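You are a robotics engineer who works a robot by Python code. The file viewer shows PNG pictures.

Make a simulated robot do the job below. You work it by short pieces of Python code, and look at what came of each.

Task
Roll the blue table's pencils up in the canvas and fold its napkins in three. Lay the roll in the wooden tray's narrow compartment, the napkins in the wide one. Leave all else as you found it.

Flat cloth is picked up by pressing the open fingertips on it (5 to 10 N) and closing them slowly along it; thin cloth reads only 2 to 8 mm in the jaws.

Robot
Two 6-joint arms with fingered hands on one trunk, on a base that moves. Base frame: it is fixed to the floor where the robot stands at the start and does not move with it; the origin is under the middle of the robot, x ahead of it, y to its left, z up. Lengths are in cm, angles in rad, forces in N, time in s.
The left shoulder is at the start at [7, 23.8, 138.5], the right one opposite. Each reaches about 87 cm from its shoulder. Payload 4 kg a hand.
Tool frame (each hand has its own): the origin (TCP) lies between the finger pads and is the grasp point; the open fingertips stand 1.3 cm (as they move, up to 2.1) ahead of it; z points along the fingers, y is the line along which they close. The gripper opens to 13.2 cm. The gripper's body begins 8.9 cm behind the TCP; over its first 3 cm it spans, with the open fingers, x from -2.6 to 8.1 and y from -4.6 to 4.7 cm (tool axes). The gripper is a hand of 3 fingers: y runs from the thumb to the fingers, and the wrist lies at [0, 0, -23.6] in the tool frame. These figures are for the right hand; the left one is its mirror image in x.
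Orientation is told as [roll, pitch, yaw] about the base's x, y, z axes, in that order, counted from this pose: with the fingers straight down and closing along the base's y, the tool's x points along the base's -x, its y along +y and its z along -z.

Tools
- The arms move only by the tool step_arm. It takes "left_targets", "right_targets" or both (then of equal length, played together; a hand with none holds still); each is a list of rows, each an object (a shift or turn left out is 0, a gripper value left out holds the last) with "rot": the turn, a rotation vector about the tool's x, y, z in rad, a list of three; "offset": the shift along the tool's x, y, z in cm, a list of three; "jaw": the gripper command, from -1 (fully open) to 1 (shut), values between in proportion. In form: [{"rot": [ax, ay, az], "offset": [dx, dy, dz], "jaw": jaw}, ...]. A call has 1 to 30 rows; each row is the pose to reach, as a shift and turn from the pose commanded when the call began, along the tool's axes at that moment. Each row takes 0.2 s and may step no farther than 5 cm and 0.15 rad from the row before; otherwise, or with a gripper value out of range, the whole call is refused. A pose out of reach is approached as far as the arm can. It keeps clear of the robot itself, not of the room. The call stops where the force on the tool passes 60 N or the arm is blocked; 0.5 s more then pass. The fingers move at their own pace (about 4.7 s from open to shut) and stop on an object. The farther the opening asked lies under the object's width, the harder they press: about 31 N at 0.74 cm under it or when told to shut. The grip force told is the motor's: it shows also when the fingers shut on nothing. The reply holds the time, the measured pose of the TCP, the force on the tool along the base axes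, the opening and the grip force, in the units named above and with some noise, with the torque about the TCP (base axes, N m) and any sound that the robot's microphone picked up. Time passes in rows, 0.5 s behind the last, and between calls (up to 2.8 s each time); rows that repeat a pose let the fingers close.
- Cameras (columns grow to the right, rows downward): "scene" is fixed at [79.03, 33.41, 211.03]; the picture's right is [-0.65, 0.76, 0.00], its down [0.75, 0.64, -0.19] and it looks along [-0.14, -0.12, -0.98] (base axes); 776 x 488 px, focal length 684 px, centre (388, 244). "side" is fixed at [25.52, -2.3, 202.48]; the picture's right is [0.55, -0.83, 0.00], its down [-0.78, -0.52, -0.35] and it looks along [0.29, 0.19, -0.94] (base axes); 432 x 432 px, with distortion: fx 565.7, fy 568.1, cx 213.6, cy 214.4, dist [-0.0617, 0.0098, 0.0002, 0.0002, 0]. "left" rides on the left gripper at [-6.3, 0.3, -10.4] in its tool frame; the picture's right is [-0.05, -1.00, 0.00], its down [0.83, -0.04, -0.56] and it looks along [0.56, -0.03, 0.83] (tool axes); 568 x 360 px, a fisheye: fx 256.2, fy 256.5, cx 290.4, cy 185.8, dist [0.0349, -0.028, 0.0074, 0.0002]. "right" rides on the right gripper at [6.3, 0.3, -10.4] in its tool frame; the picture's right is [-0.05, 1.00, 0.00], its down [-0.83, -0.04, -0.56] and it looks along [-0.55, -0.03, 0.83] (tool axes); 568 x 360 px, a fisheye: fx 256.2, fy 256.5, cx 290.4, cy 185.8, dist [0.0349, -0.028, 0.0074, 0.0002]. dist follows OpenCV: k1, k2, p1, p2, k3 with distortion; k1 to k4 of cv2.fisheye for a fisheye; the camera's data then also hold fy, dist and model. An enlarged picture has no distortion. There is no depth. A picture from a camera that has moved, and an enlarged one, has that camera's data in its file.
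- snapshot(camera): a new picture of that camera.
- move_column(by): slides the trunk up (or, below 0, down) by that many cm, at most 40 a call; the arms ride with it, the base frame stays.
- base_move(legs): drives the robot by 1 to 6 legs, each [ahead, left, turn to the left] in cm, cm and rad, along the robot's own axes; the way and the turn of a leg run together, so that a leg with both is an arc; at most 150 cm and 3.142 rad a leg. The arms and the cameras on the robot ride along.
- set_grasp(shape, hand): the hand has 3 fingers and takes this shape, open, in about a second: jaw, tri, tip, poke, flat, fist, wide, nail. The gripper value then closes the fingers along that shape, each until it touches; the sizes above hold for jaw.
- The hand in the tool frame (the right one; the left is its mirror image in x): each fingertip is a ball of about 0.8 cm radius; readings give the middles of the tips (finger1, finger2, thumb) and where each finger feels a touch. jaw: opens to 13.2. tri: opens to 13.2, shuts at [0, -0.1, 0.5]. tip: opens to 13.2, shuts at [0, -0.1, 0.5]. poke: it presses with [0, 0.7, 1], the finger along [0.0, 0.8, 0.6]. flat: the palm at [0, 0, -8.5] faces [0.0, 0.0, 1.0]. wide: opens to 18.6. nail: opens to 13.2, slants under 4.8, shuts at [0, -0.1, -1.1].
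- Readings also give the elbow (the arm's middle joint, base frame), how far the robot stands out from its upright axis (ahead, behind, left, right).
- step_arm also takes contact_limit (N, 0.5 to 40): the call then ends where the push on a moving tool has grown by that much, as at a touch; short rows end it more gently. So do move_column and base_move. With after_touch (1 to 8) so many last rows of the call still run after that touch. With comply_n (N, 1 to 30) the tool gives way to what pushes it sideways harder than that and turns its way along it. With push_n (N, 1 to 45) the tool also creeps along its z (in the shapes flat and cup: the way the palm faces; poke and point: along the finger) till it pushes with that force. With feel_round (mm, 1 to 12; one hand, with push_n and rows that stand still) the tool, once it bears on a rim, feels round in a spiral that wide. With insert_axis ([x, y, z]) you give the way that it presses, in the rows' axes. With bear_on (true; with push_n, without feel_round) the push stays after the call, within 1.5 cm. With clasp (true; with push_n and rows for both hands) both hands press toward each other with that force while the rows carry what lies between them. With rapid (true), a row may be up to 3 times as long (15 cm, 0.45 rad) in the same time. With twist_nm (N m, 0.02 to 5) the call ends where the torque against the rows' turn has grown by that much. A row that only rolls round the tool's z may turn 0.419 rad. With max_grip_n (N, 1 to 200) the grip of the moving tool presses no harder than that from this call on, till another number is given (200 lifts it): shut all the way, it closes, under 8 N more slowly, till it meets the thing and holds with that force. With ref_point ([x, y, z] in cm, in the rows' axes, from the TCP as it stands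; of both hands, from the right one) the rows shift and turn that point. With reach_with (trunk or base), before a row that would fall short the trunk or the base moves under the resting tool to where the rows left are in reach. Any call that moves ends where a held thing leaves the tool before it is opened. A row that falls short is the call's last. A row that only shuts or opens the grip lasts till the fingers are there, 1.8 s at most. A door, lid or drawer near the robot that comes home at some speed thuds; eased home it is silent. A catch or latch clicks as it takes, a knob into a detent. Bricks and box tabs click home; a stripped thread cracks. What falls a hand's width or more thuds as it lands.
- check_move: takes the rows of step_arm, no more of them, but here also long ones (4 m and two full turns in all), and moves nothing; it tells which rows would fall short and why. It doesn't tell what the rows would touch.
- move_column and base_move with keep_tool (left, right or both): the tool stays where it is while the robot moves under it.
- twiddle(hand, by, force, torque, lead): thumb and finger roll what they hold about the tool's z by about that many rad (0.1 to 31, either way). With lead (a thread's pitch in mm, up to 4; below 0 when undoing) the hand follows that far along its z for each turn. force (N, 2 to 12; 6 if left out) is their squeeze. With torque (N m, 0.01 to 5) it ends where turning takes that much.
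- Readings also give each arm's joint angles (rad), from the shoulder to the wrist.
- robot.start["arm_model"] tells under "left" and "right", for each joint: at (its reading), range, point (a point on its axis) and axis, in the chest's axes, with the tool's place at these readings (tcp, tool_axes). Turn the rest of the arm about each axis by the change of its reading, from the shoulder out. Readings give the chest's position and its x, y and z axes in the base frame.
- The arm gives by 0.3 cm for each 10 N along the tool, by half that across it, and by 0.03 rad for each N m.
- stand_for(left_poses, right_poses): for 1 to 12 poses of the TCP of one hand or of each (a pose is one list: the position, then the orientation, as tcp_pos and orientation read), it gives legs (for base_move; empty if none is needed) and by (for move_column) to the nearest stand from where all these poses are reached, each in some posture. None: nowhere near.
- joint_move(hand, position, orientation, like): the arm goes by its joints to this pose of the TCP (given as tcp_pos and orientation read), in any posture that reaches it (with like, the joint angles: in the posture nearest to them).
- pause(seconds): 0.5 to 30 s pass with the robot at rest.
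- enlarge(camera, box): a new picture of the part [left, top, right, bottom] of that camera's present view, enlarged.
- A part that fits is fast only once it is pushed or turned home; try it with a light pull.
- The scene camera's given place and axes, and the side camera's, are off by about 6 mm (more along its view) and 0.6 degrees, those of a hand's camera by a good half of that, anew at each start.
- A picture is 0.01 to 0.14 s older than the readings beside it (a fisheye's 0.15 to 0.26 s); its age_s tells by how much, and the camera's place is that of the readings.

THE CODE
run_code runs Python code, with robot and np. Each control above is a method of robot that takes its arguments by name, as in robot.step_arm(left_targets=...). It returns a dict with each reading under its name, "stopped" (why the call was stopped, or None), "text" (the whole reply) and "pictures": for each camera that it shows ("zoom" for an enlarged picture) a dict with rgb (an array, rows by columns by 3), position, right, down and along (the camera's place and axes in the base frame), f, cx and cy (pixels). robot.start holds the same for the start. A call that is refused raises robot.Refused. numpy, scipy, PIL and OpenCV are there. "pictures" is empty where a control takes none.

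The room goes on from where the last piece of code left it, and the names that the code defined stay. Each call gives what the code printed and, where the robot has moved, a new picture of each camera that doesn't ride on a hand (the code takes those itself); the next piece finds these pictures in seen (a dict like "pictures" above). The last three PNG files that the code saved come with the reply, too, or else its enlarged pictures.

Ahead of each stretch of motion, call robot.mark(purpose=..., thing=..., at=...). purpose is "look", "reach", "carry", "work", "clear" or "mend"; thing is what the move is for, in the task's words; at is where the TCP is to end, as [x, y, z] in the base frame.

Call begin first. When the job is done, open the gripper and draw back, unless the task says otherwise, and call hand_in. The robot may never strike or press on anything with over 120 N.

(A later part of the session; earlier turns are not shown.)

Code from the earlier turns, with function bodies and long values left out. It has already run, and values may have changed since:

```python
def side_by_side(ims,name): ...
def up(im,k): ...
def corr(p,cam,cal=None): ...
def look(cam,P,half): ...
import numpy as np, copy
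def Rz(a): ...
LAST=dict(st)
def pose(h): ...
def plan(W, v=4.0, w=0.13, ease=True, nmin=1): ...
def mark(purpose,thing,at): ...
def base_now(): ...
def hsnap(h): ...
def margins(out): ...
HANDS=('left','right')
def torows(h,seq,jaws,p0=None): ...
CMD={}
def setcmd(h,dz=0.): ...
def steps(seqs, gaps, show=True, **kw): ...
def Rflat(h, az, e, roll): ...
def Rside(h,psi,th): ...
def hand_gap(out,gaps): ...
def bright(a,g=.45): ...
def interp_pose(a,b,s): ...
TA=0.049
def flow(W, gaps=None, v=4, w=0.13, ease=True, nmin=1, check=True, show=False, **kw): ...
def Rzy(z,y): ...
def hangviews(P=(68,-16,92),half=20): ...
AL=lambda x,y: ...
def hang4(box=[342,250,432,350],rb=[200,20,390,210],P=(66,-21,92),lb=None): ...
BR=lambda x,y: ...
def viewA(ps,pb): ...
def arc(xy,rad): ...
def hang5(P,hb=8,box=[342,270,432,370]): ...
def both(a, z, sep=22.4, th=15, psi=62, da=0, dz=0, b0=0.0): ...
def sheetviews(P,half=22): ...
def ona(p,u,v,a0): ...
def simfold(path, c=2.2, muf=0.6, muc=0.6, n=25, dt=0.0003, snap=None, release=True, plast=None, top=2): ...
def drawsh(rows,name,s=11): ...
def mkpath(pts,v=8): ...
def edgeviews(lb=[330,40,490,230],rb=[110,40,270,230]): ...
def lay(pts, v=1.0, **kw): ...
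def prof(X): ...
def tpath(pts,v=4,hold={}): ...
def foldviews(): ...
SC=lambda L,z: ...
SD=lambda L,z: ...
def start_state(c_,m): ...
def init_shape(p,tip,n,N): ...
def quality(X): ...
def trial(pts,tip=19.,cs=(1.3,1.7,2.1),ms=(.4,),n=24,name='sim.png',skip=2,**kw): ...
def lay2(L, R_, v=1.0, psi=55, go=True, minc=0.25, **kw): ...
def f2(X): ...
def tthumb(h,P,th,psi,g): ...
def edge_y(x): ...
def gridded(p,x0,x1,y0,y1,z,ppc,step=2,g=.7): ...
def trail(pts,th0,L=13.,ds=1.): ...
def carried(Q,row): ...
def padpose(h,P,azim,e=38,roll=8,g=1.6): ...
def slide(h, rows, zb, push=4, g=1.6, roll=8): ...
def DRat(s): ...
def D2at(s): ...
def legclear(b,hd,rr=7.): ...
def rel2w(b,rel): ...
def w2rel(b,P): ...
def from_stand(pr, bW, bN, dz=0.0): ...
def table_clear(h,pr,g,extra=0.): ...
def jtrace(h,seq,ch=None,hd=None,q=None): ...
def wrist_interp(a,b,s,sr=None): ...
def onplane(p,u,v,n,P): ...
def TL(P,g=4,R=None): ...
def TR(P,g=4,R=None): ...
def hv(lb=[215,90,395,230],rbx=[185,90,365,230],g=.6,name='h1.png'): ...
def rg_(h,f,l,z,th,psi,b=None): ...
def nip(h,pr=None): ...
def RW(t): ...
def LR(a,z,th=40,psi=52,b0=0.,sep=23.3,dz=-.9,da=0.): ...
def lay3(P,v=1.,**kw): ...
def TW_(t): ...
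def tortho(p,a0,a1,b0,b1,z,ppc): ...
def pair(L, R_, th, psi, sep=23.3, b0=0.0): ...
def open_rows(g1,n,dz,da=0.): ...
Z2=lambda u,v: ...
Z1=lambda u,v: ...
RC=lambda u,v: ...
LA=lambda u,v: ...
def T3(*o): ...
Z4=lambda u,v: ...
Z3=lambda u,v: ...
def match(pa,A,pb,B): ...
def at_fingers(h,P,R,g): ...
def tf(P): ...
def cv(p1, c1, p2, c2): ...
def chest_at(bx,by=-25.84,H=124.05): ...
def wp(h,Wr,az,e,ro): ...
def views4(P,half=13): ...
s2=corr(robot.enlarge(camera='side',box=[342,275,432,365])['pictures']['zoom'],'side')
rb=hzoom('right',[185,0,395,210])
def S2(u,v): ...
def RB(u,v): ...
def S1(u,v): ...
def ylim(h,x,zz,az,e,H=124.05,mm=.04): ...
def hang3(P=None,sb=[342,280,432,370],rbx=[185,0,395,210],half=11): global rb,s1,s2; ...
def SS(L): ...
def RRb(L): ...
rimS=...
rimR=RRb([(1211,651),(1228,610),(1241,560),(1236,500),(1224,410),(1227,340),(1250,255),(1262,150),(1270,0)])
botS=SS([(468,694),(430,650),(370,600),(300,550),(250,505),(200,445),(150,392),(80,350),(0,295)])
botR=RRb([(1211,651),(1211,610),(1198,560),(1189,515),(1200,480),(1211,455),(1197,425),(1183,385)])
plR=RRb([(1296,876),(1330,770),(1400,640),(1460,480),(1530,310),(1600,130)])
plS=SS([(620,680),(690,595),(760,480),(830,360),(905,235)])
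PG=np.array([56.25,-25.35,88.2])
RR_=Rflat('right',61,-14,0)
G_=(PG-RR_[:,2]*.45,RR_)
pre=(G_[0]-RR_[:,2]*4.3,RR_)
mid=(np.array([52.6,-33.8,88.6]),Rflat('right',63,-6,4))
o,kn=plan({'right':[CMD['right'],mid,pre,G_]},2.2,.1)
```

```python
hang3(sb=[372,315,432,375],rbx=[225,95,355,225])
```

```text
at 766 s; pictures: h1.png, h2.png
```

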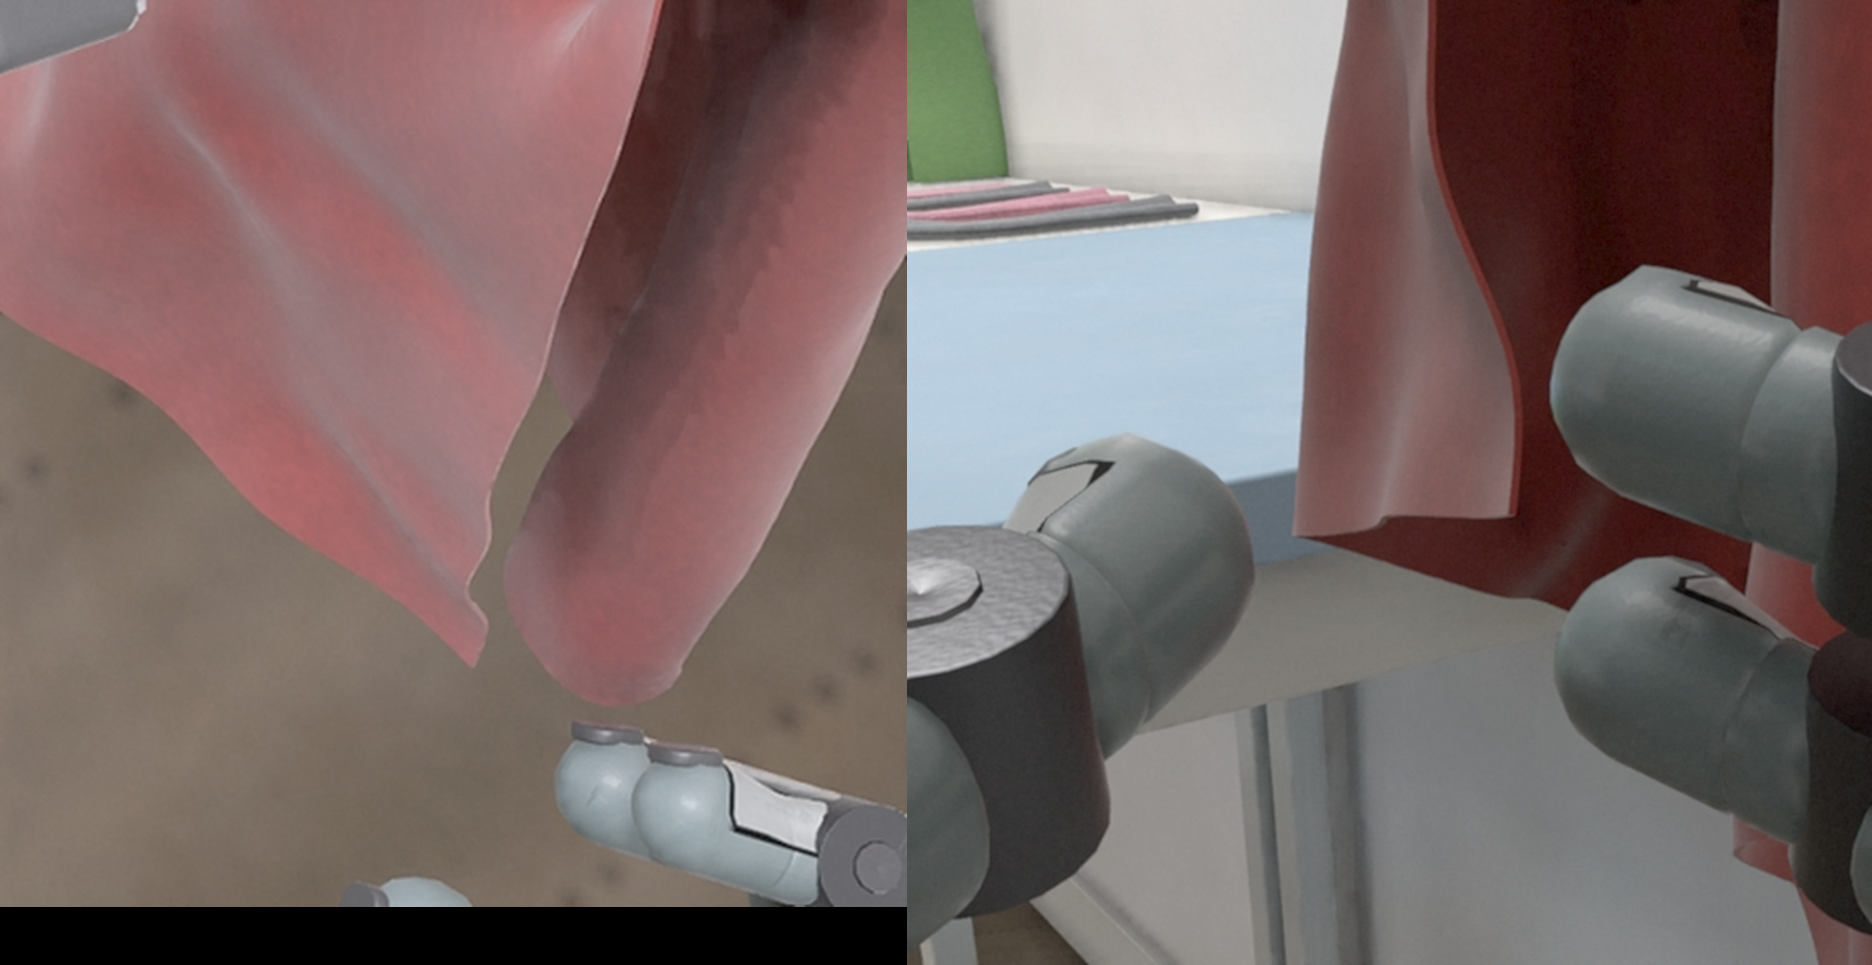

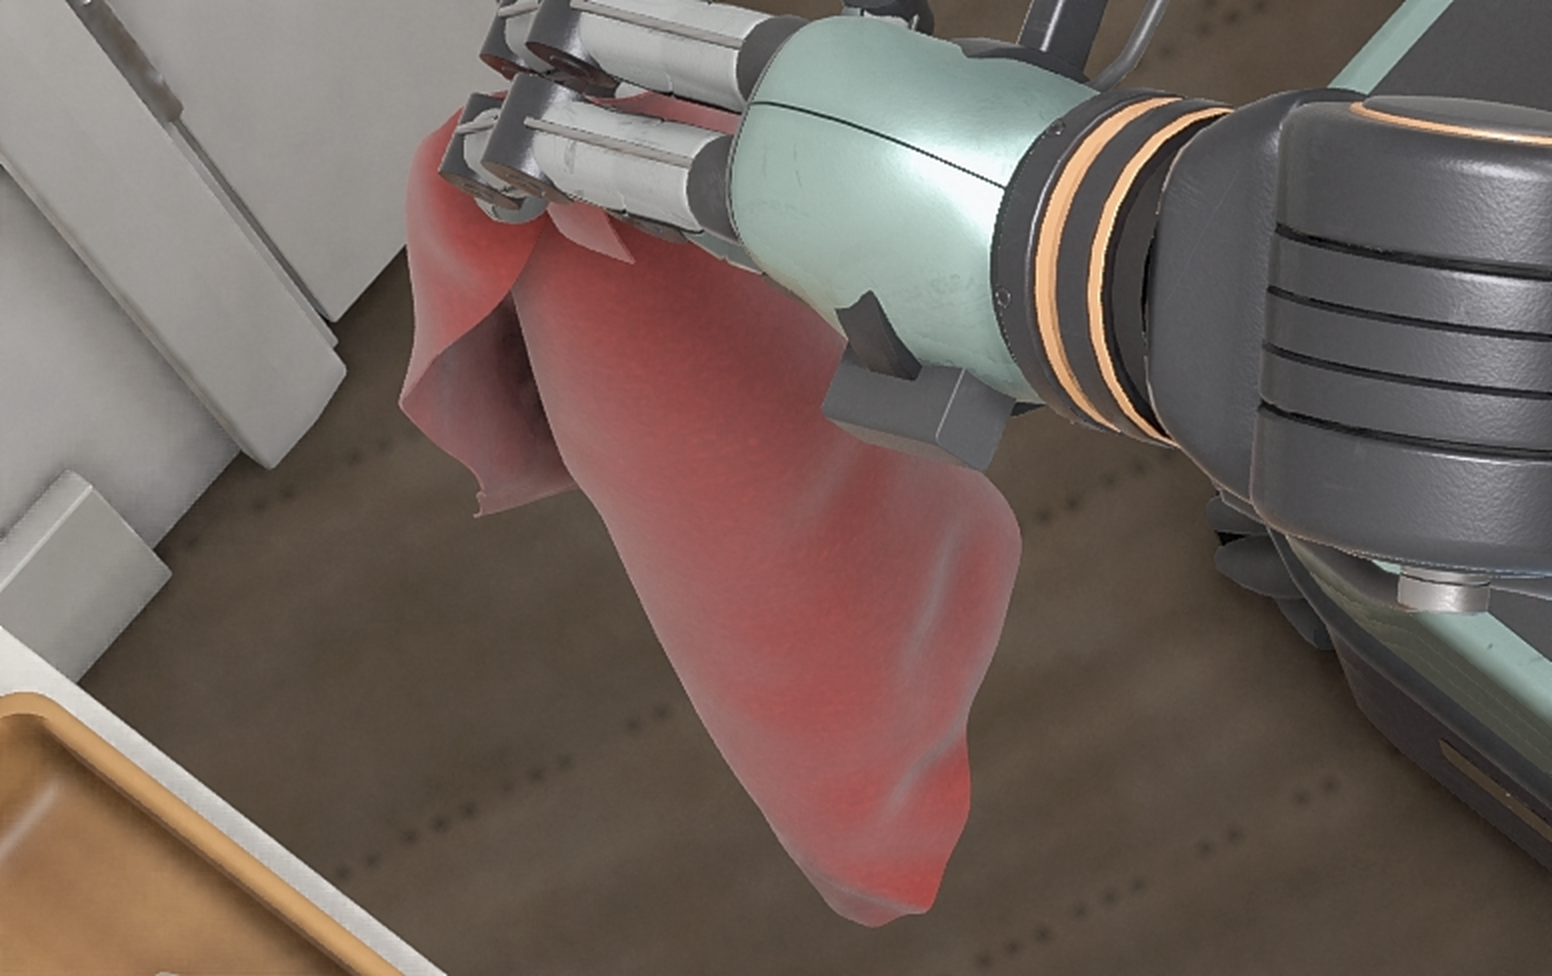

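```python
pR,RR=pose('right')
c=T3(S2(476,667),RB(1515,515)); print(c,tf(c[0]))
rimS=SS([(476,667),(487,635),(484,610),(469,590),(487,550),(491,500),(512,440),(540,385),(560,310),(595,210),(628,120),(660,0)])
rimR=RRb([(1515,515),(1519,440),(1514,370),(1490,300),(1458,225),(1436,150),(1431,70),(1431,0)])
for x in match(rb,rimR,s2,rimS): print(x,tf(x[:3]))
botS=SS([(476,667),(430,622),(370,580),(300,535),(250,495),(200,440),(150,392),(80,352),(0,312)])
for x in match(rb,RRb([(1450,517),(1390,518),(1375,527),(1330,533),(1296,533)]),s2,botS): print('b',x,tf(x[:3]))
hang3(sb=[372,315,432,375],rbx=[225,95,355,225])
```

```text
([56.19, -27.22, 86.79], [0.06, 0.06]) [-0.89  0.78  2.74]
[56.2, -27.2, 86.8, 0.06] [-0.89  0.78  2.76]
[56.2, -27.1, 87.4, 0.01] [-0.33  0.73  2.99]
[56.3, -27.0, 88.0, 0.0] [0.22 0.77 3.27]
[56.2, -26.8, 88.6, 0.0] [0.77 0.59 3.54]
[55.9, -26.7, 89.2, 0.01] [1.37 0.28 3.63]
[55.8, -26.6, 89.8, 0.01] [1.94 0.14 3.81]
[56.2, -25.9, 90.4, 0.0] [2.33 0.15 4.74]
[56.3, -25.8, 91.0, 0.0] [2.88 0.19 5.02]
b [56.6, -25.2, 86.2, 0.0] [-1.94  0.16  4.5 ]
b [57.3, -22.5, 85.6, 0.0] [-3.18 -0.54  6.97]
b [57.5, -21.8, 85.3, 0.0] [-3.65 -0.7   7.59]
b [57.5, -20.5, 84.9, 0.0] [-4.31 -1.34  8.59]
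b [57.4, -19.9, 84.8, 0.06] [-4.52 -1.71  9.03]
at 766 s; pictures: h1.png, h2.png
```

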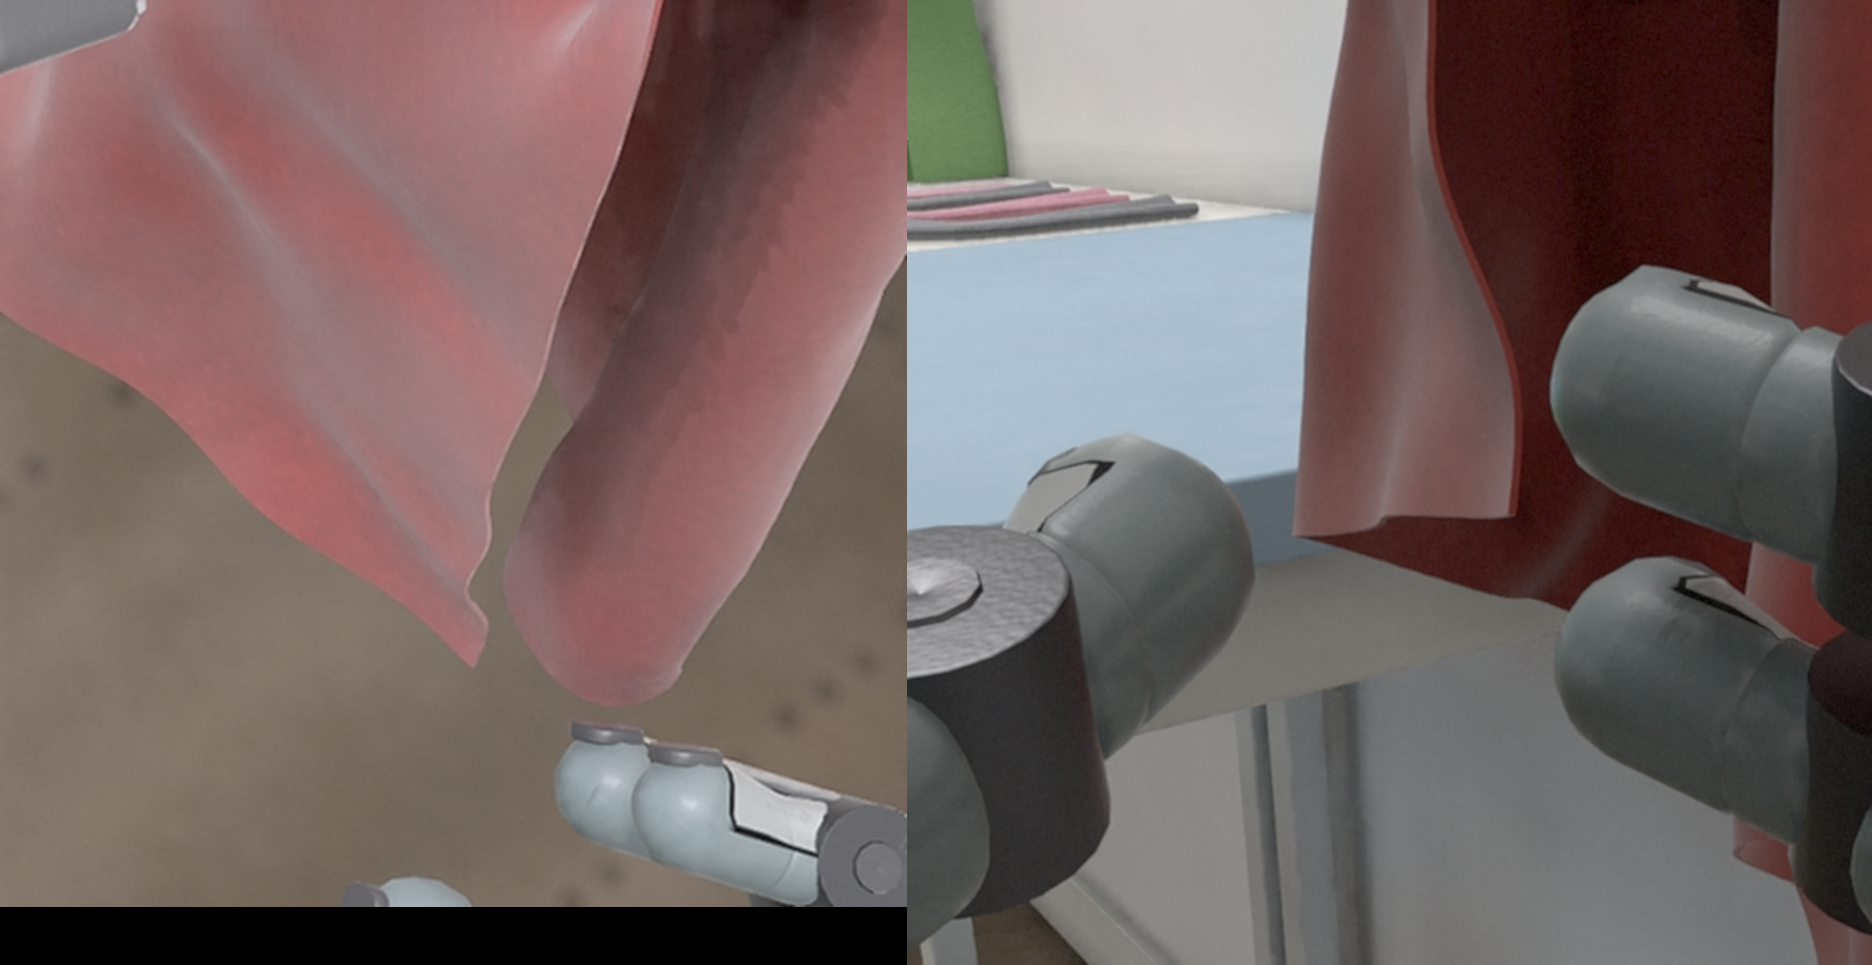

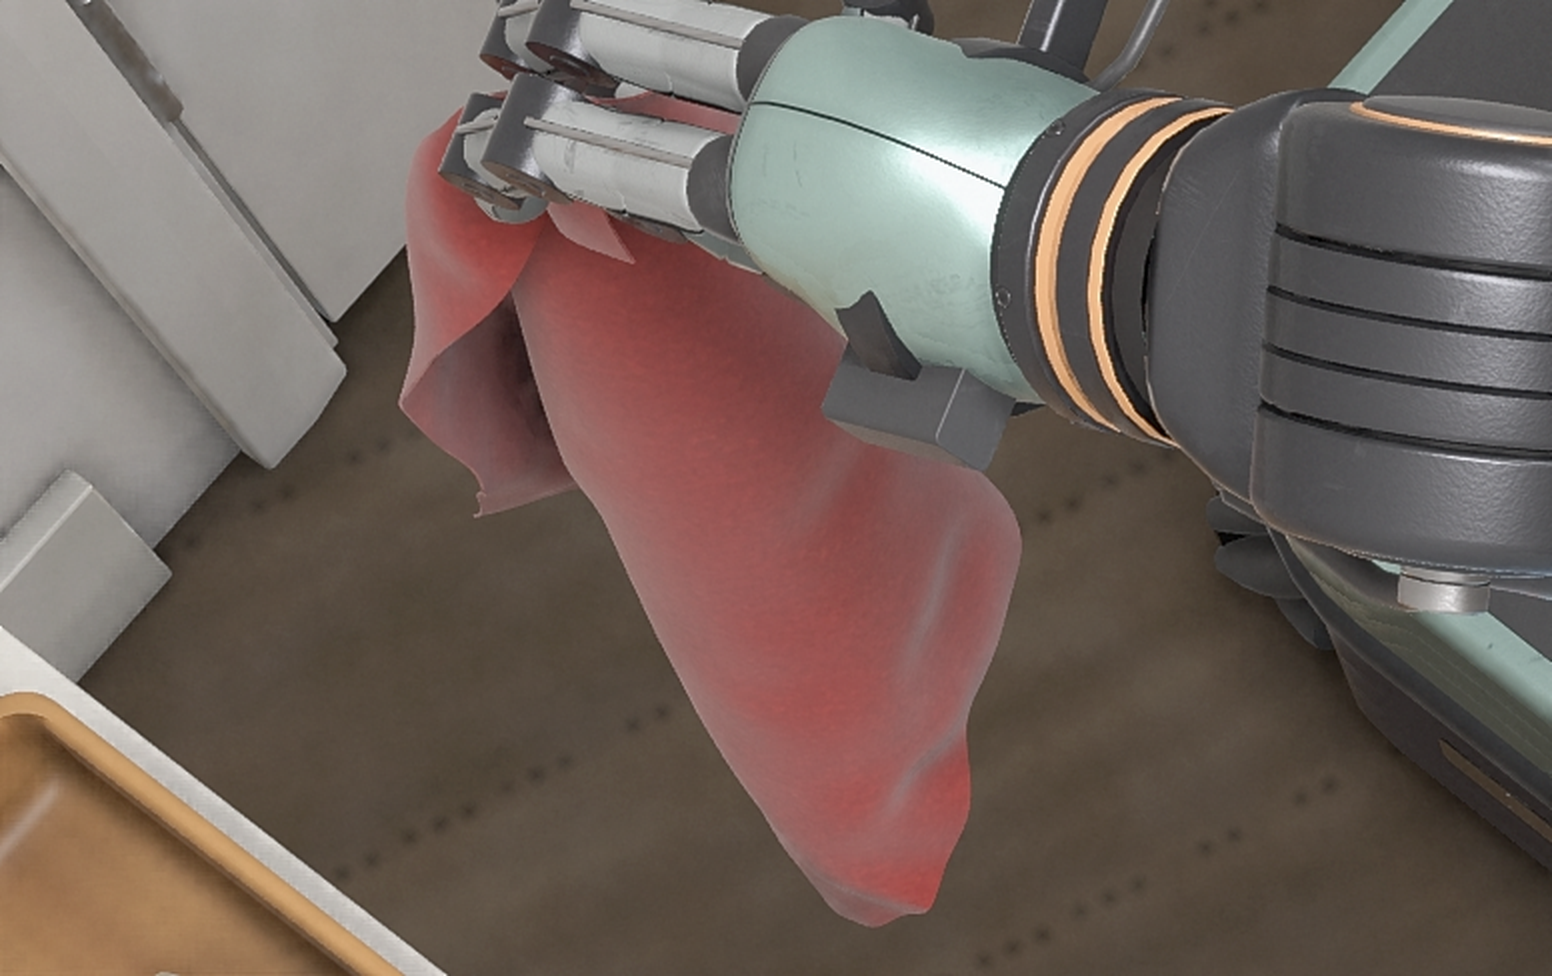

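```python
p0,R0=CMD['right']; off=(pR-p0)
path=[(0,.3,.4),(0,.55,1.2),(0,.6,2.2),(0,.6,3.2),(0,.55,4.0),(0,.5,4.4)]
seq=[(p0+R0@np.array(d),R0) for d in path]
print(off.round(2),margins({'right':seq}))
mark('reach','red napkin',seq[-1][0])
r=steps({'right':seq},{'right':[2.2]*len(seq)})
```

```text
[ 0.09  0.03 -0.06] {'right': (0.05, 5, 0.01, [-0.41, -0.11, 0.0, 1.71, 1.87, -1.17, -0.42])}
r [56.65, -25.88, 88.1] [-3.138, 1.326, 1.068] F [-0.9, 0.4, -0.5] gap 2.13 grip 0.1
   right joints allow a turn about the tool's z of: [3.316, -2.443]
  tips [[58.38, -26.7, 89.38], [58.7, -26.14, 87.07], [55.09, -24.59, 88.22]]
at 767 s; pictures: scene, side
```

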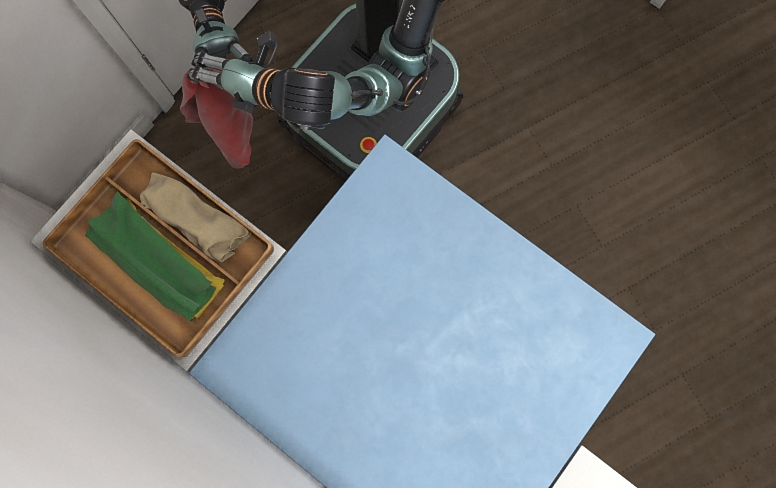

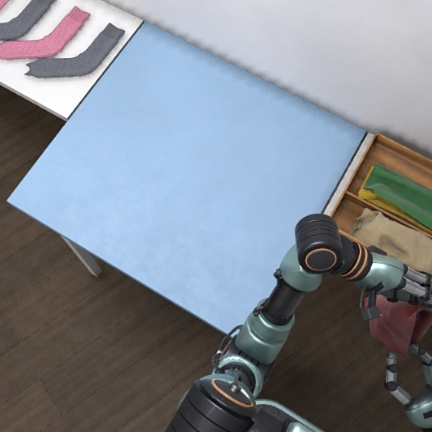

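```python
hang3(sb=[372,315,432,375],rbx=[225,95,355,225])
```

```text
at 768 s; pictures: h1.png, h2.png
```

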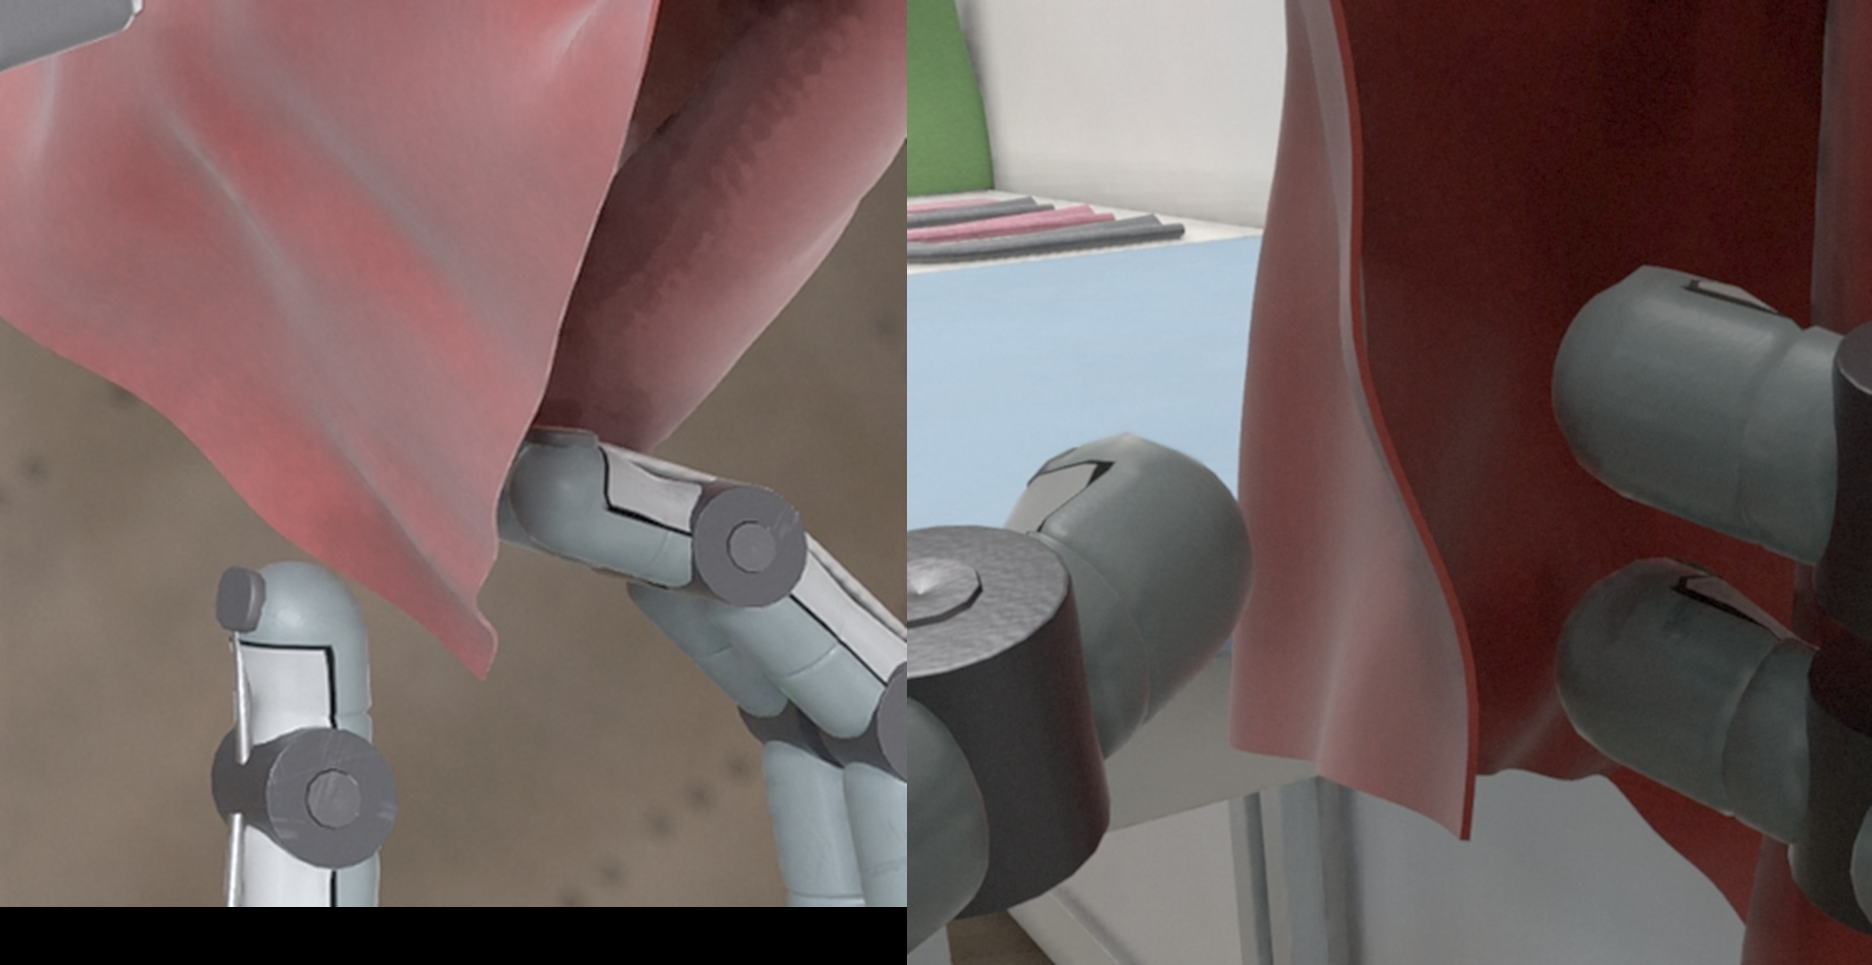

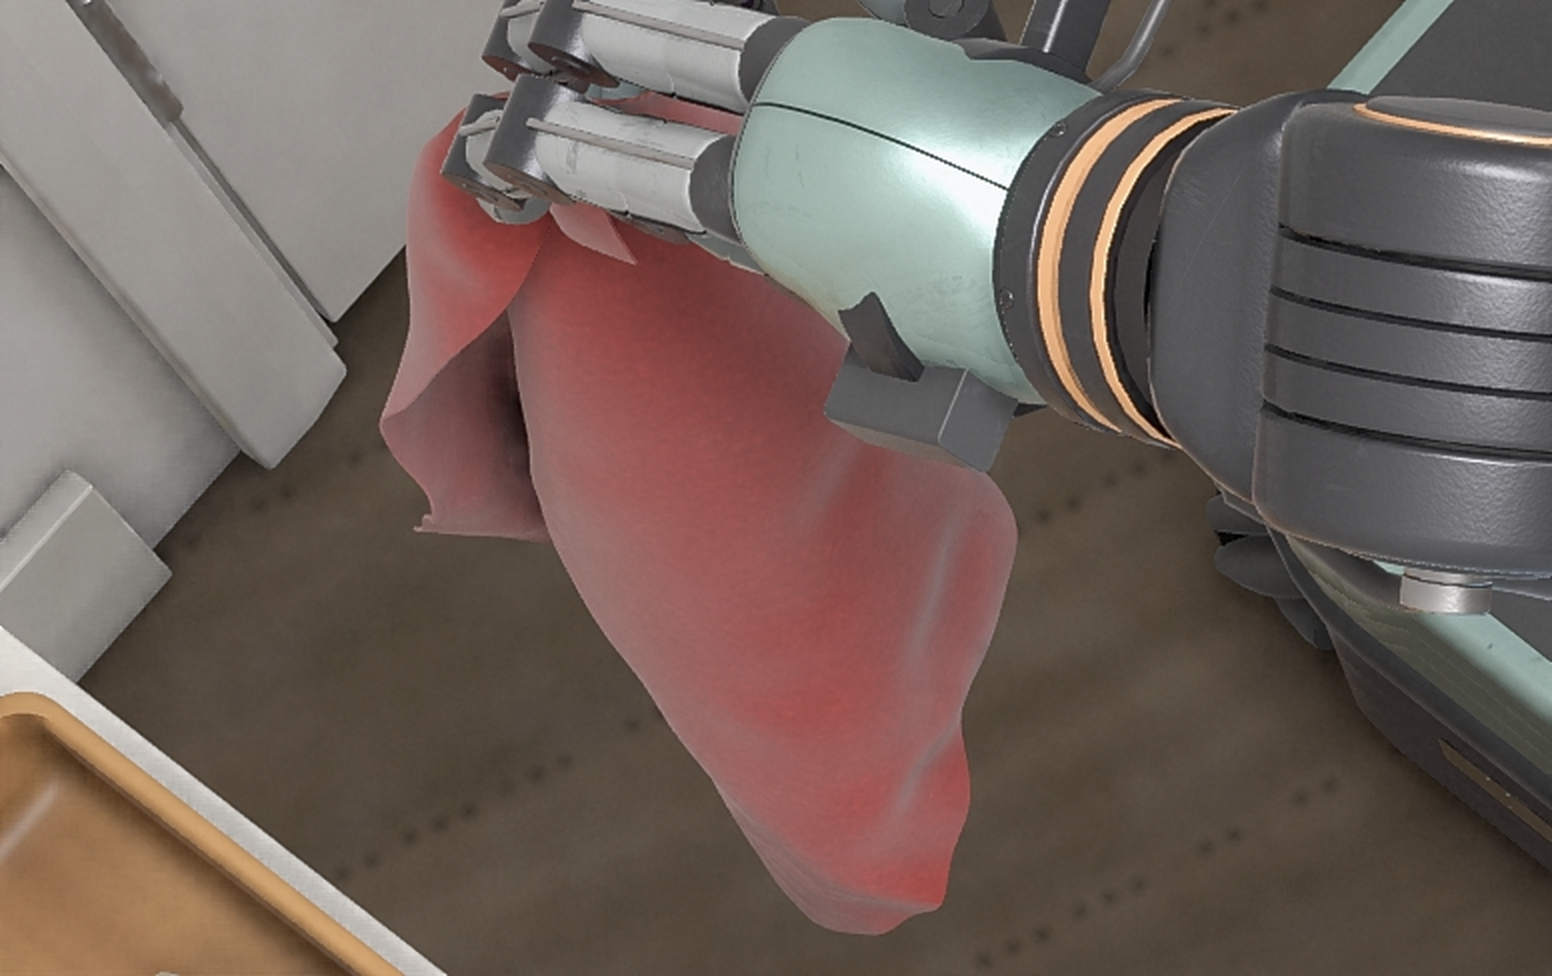

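```python
pR,RR=pose('right')
c=T3(S2(486,680),RB(1465,840)); print(c,tf(c[0]))
rimS=SS([(486,680),(496,645),(493,622),(477,600),(495,560),(498,505),(518,450),(545,395),(565,315),(598,210),(630,115),(658,0)])
rimR=RRb([(1465,840),(1472,740),(1466,660),(1440,580),(1400,480),(1368,380),(1358,280),(1356,150)])
for x in match(rb,rimR,s2,rimS): print(x,tf(x[:3]))
botS=SS([(486,680),(440,635),(380,592),(305,545),(255,505),(205,450),(150,398),(80,360),(0,318)])
for x in match(rb,RRb([(1410,808),(1360,790),(1310,765),(1260,752)]),s2,botS): print('b',x,tf(x[:3]))
print(LAST['right_fingertips'])
```

```text
([56.06, -27.38, 86.92], [0.07, 0.07]) [-0.76  0.21 -1.84]
[56.1, -27.4, 86.9, 0.07] [-0.78  0.26 -1.84]
[56.1, -27.3, 87.5, 0.01] [-0.22  0.21 -1.61]
[56.2, -27.1, 88.0, 0.0] [ 0.21  0.2  -1.27]
[56.1, -27.0, 88.6, 0.0] [ 0.79  0.06 -1.09]
[55.9, -26.9, 89.2, 0.0] [ 1.37 -0.16 -0.95]
[55.8, -26.7, 89.8, 0.0] [ 1.92 -0.35 -0.68]
[55.9, -26.4, 90.4, 0.0] [ 2.43 -0.41 -0.24]
[56.2, -25.9, 91.1, 0.01] [ 2.97 -0.39  0.5 ]
b [56.6, -25.5, 86.3, 0.0] [-1.82 -0.23 -0.14]
b [56.6, -24.5, 86.1, 0.0] [-2.23 -0.71  0.66]
b [57.5, -21.7, 85.1, 0.0] [-3.9  -1.28  3.22]
b [57.4, -20.5, 84.8, 0.0] [-4.43 -1.95  4.12]
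[[1.21, 1.91, 0.43], [-1.18, 1.92, 0.5], [0.02, -1.99, 0.39]]
at 768 s; pictures: none, as the robot has not moved
```

```python
p0,R0=CMD['right']
gs=[1.65,1.1,.55,0,0,0,0]
seq=[(p0-R0[:,1]*.25*min(1,(i+1)/3),R0) for i in range(len(gs))]
r=steps({'right':seq},{'right':gs}); print(r['right_fingertips'],r['left_fingertips'])
```

```text
r [56.4, -25.8, 88.09] [-3.14, 1.328, 1.066] F [-0.9, 0.3, -0.4] gap 0.42 grip 31.5
   left_mean force: [-1.04, -0.6, -0.42] | right_mean force: [-1.04, 0.33, -0.28] | right joints allow a turn about the tool's z of: [3.316, -2.443]
  tips [[56.63, -26.13, 89.36], [57.16, -25.48, 87.06], [56.25, -25.84, 88.08]]
[[1.28, 0.36, 0.13], [-1.15, 0.51, 0.38], [0.02, -0.11, -0.11]] [[-1.16, 0.39, 0.59], [1.19, 0.21, 0.46], [0.02, -0.27, 0.27]]
at 771 s; pictures: scene, side
```

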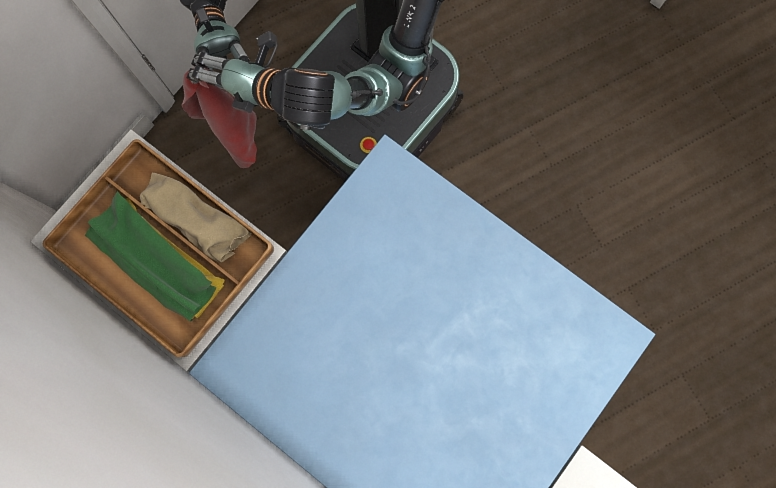

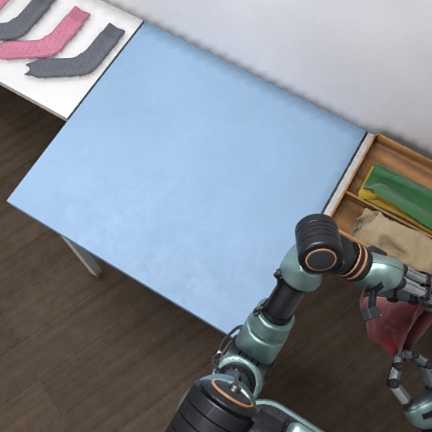

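```python
la,rb=hv(lb=[205,95,385,245],rbx=[195,95,375,245],g=.6)
print(pose('left'),pose('right'),LAST['left_joint angles'],LAST['right_joint angles'])
for h in HANDS: print(h,Rside(h,60,30).round(2))
```

```text
(array([ 61.66, -21.26, 107.87]), array([[ 0.939,  0.255,  0.23 ],
       [ 0.321, -0.415, -0.851],
       [-0.122,  0.873, -0.472]])) (array([ 56.4 , -25.8 ,  88.09]), array([[-0.116,  0.875,  0.471],
       [-0.21 , -0.485,  0.849],
       [ 0.971, -0.   ,  0.24 ]])) [0.279, 0.024, 0.0, 2.295, 1.124, -1.843, -0.429] [-0.419, -0.112, 0.0, 1.721, 1.866, -1.169, -0.419]
left [[ 0.43  0.87  0.25]
 [ 0.5   0.   -0.87]
 [-0.75  0.5  -0.43]]
right [[-0.43  0.87  0.25]
 [ 0.5  -0.    0.87]
 [ 0.75  0.5  -0.43]]
at 772 s; pictures: h1.png
```

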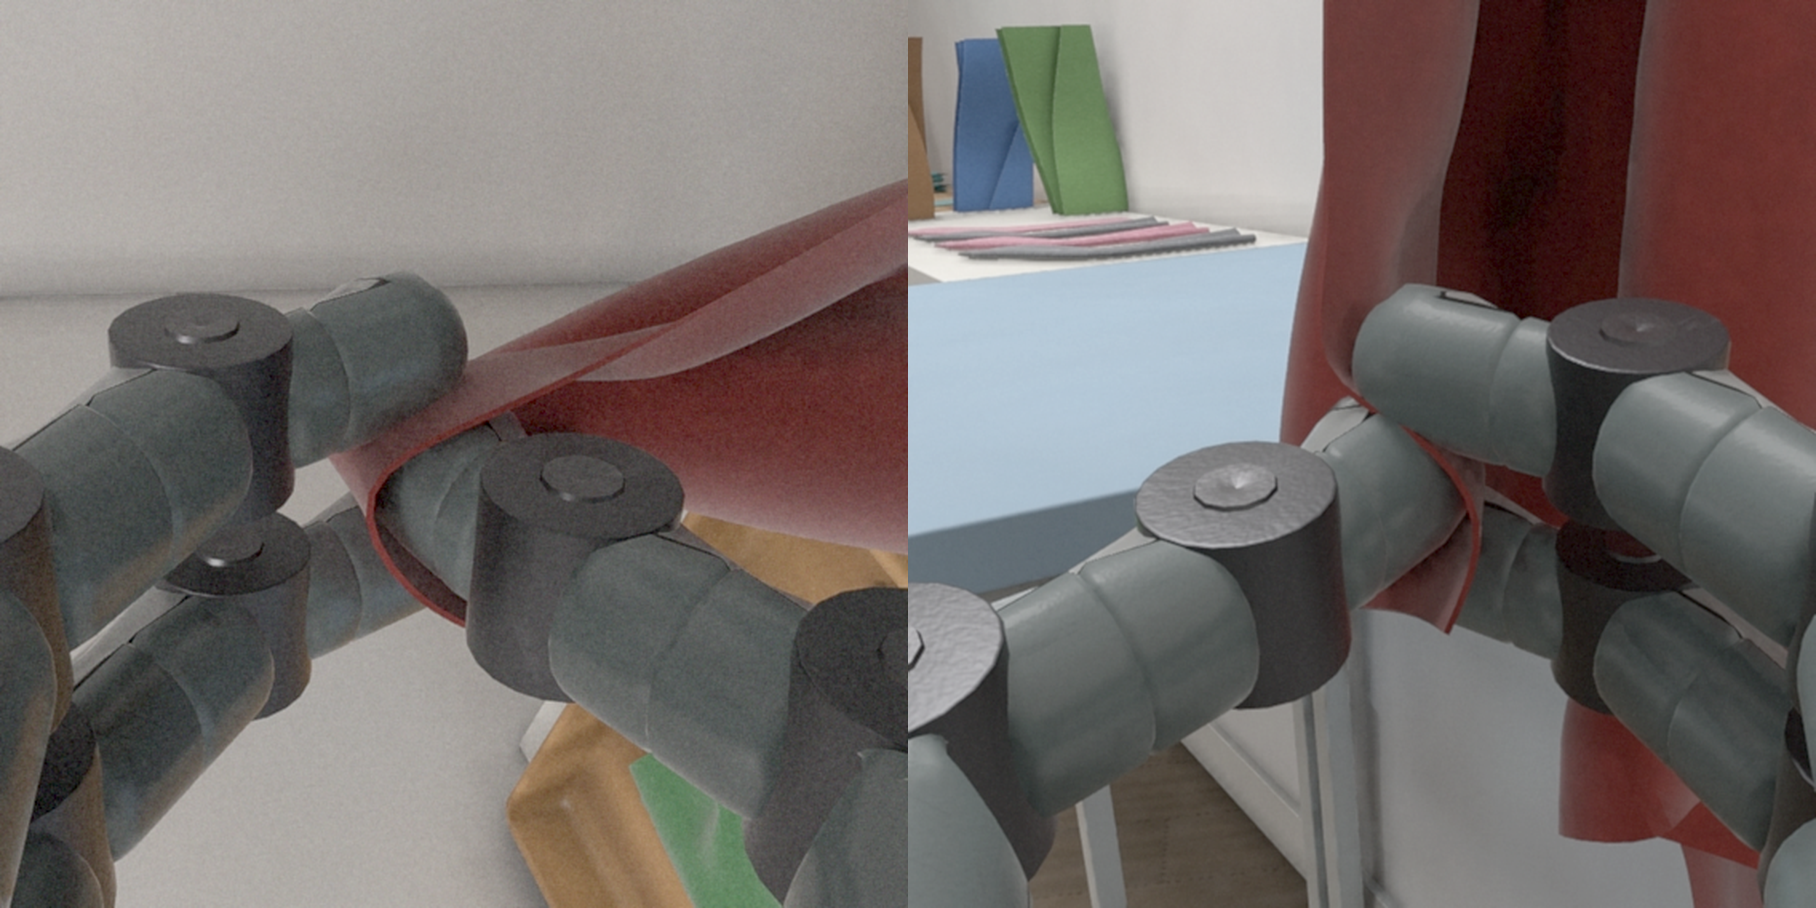

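```python
def np_(P,R): return np.array(P,float)-R@np.array([0,0,.4]),R
hd=base_now()[2]
RLf=Rz(TA)@Rside('left',35,50); RRf=Rz(TA)@Rside('right',55,50)
setcmd('left'); setcmd('right')
def sl(h,Rf,s): return interp_pose(CMD[h],(CMD[h][0],Rf),s)[1]
Ln=[(63,-16.5,110),(65.5,-12.5,111.5),(68,-11,112)]
dirs=[(-5,-12.5,-15),(-3,-18.7,-7.3),(-1,-20.3,0)]
Rn=[np.array(l)+20.3*np.array(d)/np.linalg.norm(d) for l,d in zip(Ln,dirs)]
WL=[np_(P,sl('left',RLf,s)) for P,s in zip(Ln,(.35,.7,1))]; WR=[np_(P,sl('right',RRf,s)) for P,s in zip(Rn,(.3,.65,1))]
o,kn=plan({'left':[CMD['left']]+WL,'right':[CMD['right']]+WR},2.2,.09); print(len(o['left']),margins(o))
print([round(float(np.linalg.norm(nip('left',a)-nip('right',b_))),1) for a,b_ in zip(o['left'],o['right'])]); print(hand_gap(o,{'left':0,'right':0}))
jtrace('left',o['left'][::3]+o['left'][-1:]); jtrace('right',o['right'][::3]+o['right'][-1:])
print(robot.check_move(left_targets=torows('left',o['left'],[1]*len(o['left']),CMD['left']),right_targets=torows('right',o['right'],[1]*len(o['right']),CMD['right']))['text'])
```

```text
15 {'left': (0.09, 12, 0.02, [0.37, 0.38, 0.0, 2.43, 0.9, -1.65, 0.43]), 'right': (0.07, 0, 0.0, [0.33, 0.17, 0.0, 2.28, 1.12, -1.59, 0.19])}
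[20.4, 20.3, 20.3, 20.3, 20.3, 20.3, 20.3, 20.4, 20.4, 20.3, 20.1, 20.1, 20.2, 20.3, 20.3]
[16.9 16.8 16.9 17.  17.  17.1 17.3 17.3 17.2 17.  16.8 16.7 16.7 16.7 16.7]
[ 61.8 -20.5 108.2] [ 0.28  0.08  0.    2.3   1.15 -1.8  -0.39] 0.0
[ 62.6 -16.8 109.9] [ 0.27  0.33  0.    2.38  1.22 -1.61 -0.11] 0.01
[ 63.9 -14.  111. ] [ 0.28  0.49  0.    2.41  1.21 -1.49  0.1 ] 0.0
[ 65.4 -12.1 111.7] [ 0.3   0.53  0.    2.42  1.14 -1.48  0.27] 0.01
[ 66.9 -11.  112.1] [ 0.34  0.45  0.    2.43  1.   -1.58  0.39] 0.01
[ 67.7 -10.8 112.2] [ 0.37  0.37  0.    2.43  0.9  -1.66  0.42] 0.0
[ 56.5 -26.3  88.9] [-0.42 -0.09  0.    1.76  1.84 -1.16 -0.4 ] 0.0
[ 57.5 -29.1  93.9] [-0.4   0.05  0.    2.01  1.7  -1.09 -0.26] 0.0
[ 59.6 -30.8  99.3] [-0.29  0.2   0.    2.19  1.55 -1.07 -0.07] 0.0
[ 62.6 -31.6 104.7] [-0.08  0.28  0.    2.28  1.38 -1.17  0.12] 0.0
[ 65.4 -31.6 109.7] [ 0.19  0.23  0.    2.3   1.2  -1.43  0.2 ] 0.0
[ 66.8 -31.6 112.1] [ 0.33  0.17  0.    2.28  1.12 -1.59  0.19] 0.0
every row is in reach
left fingertips at the last pose, as now bent (base frame): [[67.9, -12.1, 112.6], [68.7, -10.1, 111.6], [67.8, -11.0, 111.9]]
right fingertips at the last pose, as now bent (base frame): [[66.4, -30.8, 113.0], [68.1, -32.0, 111.7], [66.7, -31.7, 112.0]]
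at 772 s; pictures: scene, side
```

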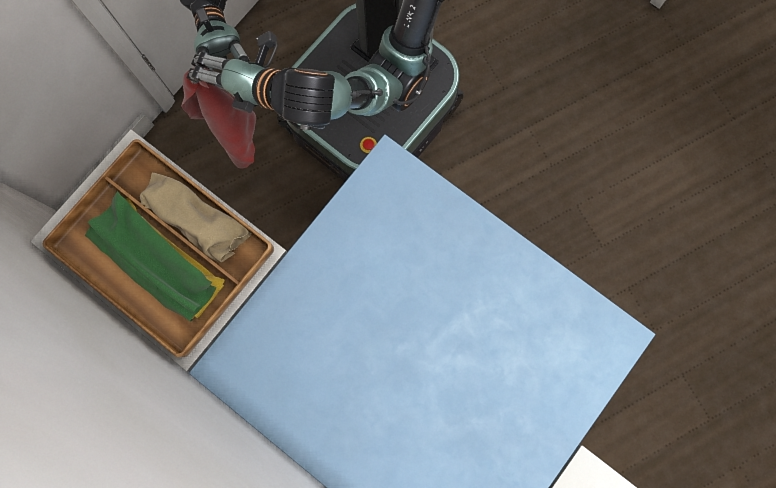

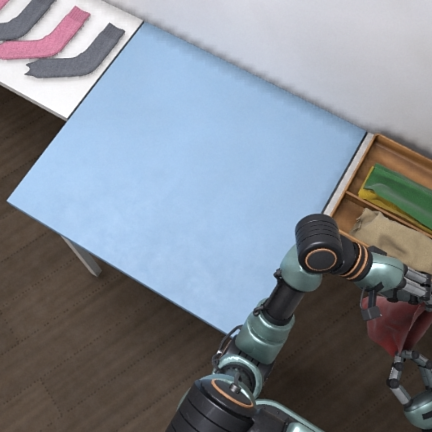

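```python
Rn=[np.array(l)+k_*np.array(d)/np.linalg.norm(d) for l,d,k_ in zip(Ln,dirs,(19.7,19.8,20.3))]
WR=[np_(P,sl('right',RRf,s)) for P,s in zip(Rn,(.3,.65,1))]
mark('work','red napkin',WR[-1][0])
r=flow({'left':WL,'right':WR},{'left':0,'right':0},v=2.0,w=.085); print(r['left_fingertips'],r['right_fingertips'])
```

```text
15 rows {'left': (0.09, 12, 0.02), 'right': (0.06, 0, 0.0)}
left None tcp [67.72, -10.78, 112.16] gap 0.0 grip 31.0 tips [[67.9, -12.1, 112.6], [68.6, -10.1, 111.6], [67.9, -10.9, 111.9]] F [-0.6, -0.2, -0.2]
right None tcp [66.81, -31.7, 112.14] gap 0.27 grip 31.4 tips [[66.3, -31.0, 112.8], [68.0, -32.0, 111.8], [66.7, -31.8, 112.2]] F [-0.7, 0.1, 0.0]
[[-1.16, 0.39, 0.59], [1.17, 0.15, 0.48], [0.02, -0.13, 0.33]] [[1.1, 0.2, 0.16], [-1.15, 0.51, 0.38], [-0.01, -0.03, -0.12]]
at 775 s; pictures: scene, side
```

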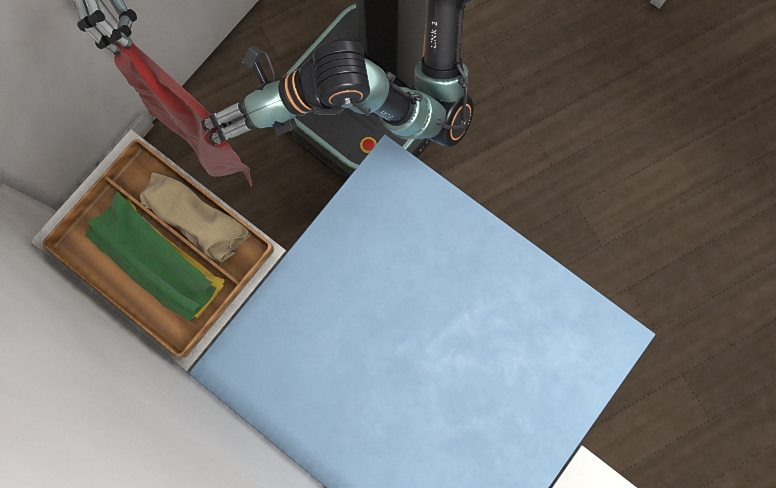

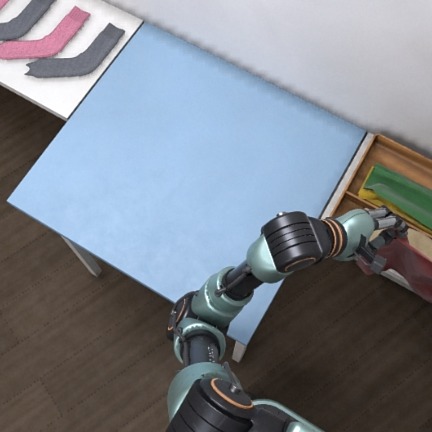

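```python
r_=hsnap('right'); l_=hsnap('left'); s1=look('scene',[68,-21,100],20); s2=corr(robot.enlarge(camera='side',box=[312,225,432,345])['pictures']['zoom'],'side')
side_by_side([up(bright(l_['rgb'],.8),1.7),up(bright(r_['rgb'],.8),1.7)],'h1.png'); side_by_side([up(bright(s1['rgb'],.8),1.5),up(bright(s2['rgb'],.8),1.7)],'h2.png')
print(nip('left'),nip('right'),np.linalg.norm(nip('left')-nip('right')))
```

```text
[ 67.981 -10.998 111.95 ] [ 66.969 -31.364 111.992] 20.391054627208543
at 776 s; pictures: h1.png, h2.png
```

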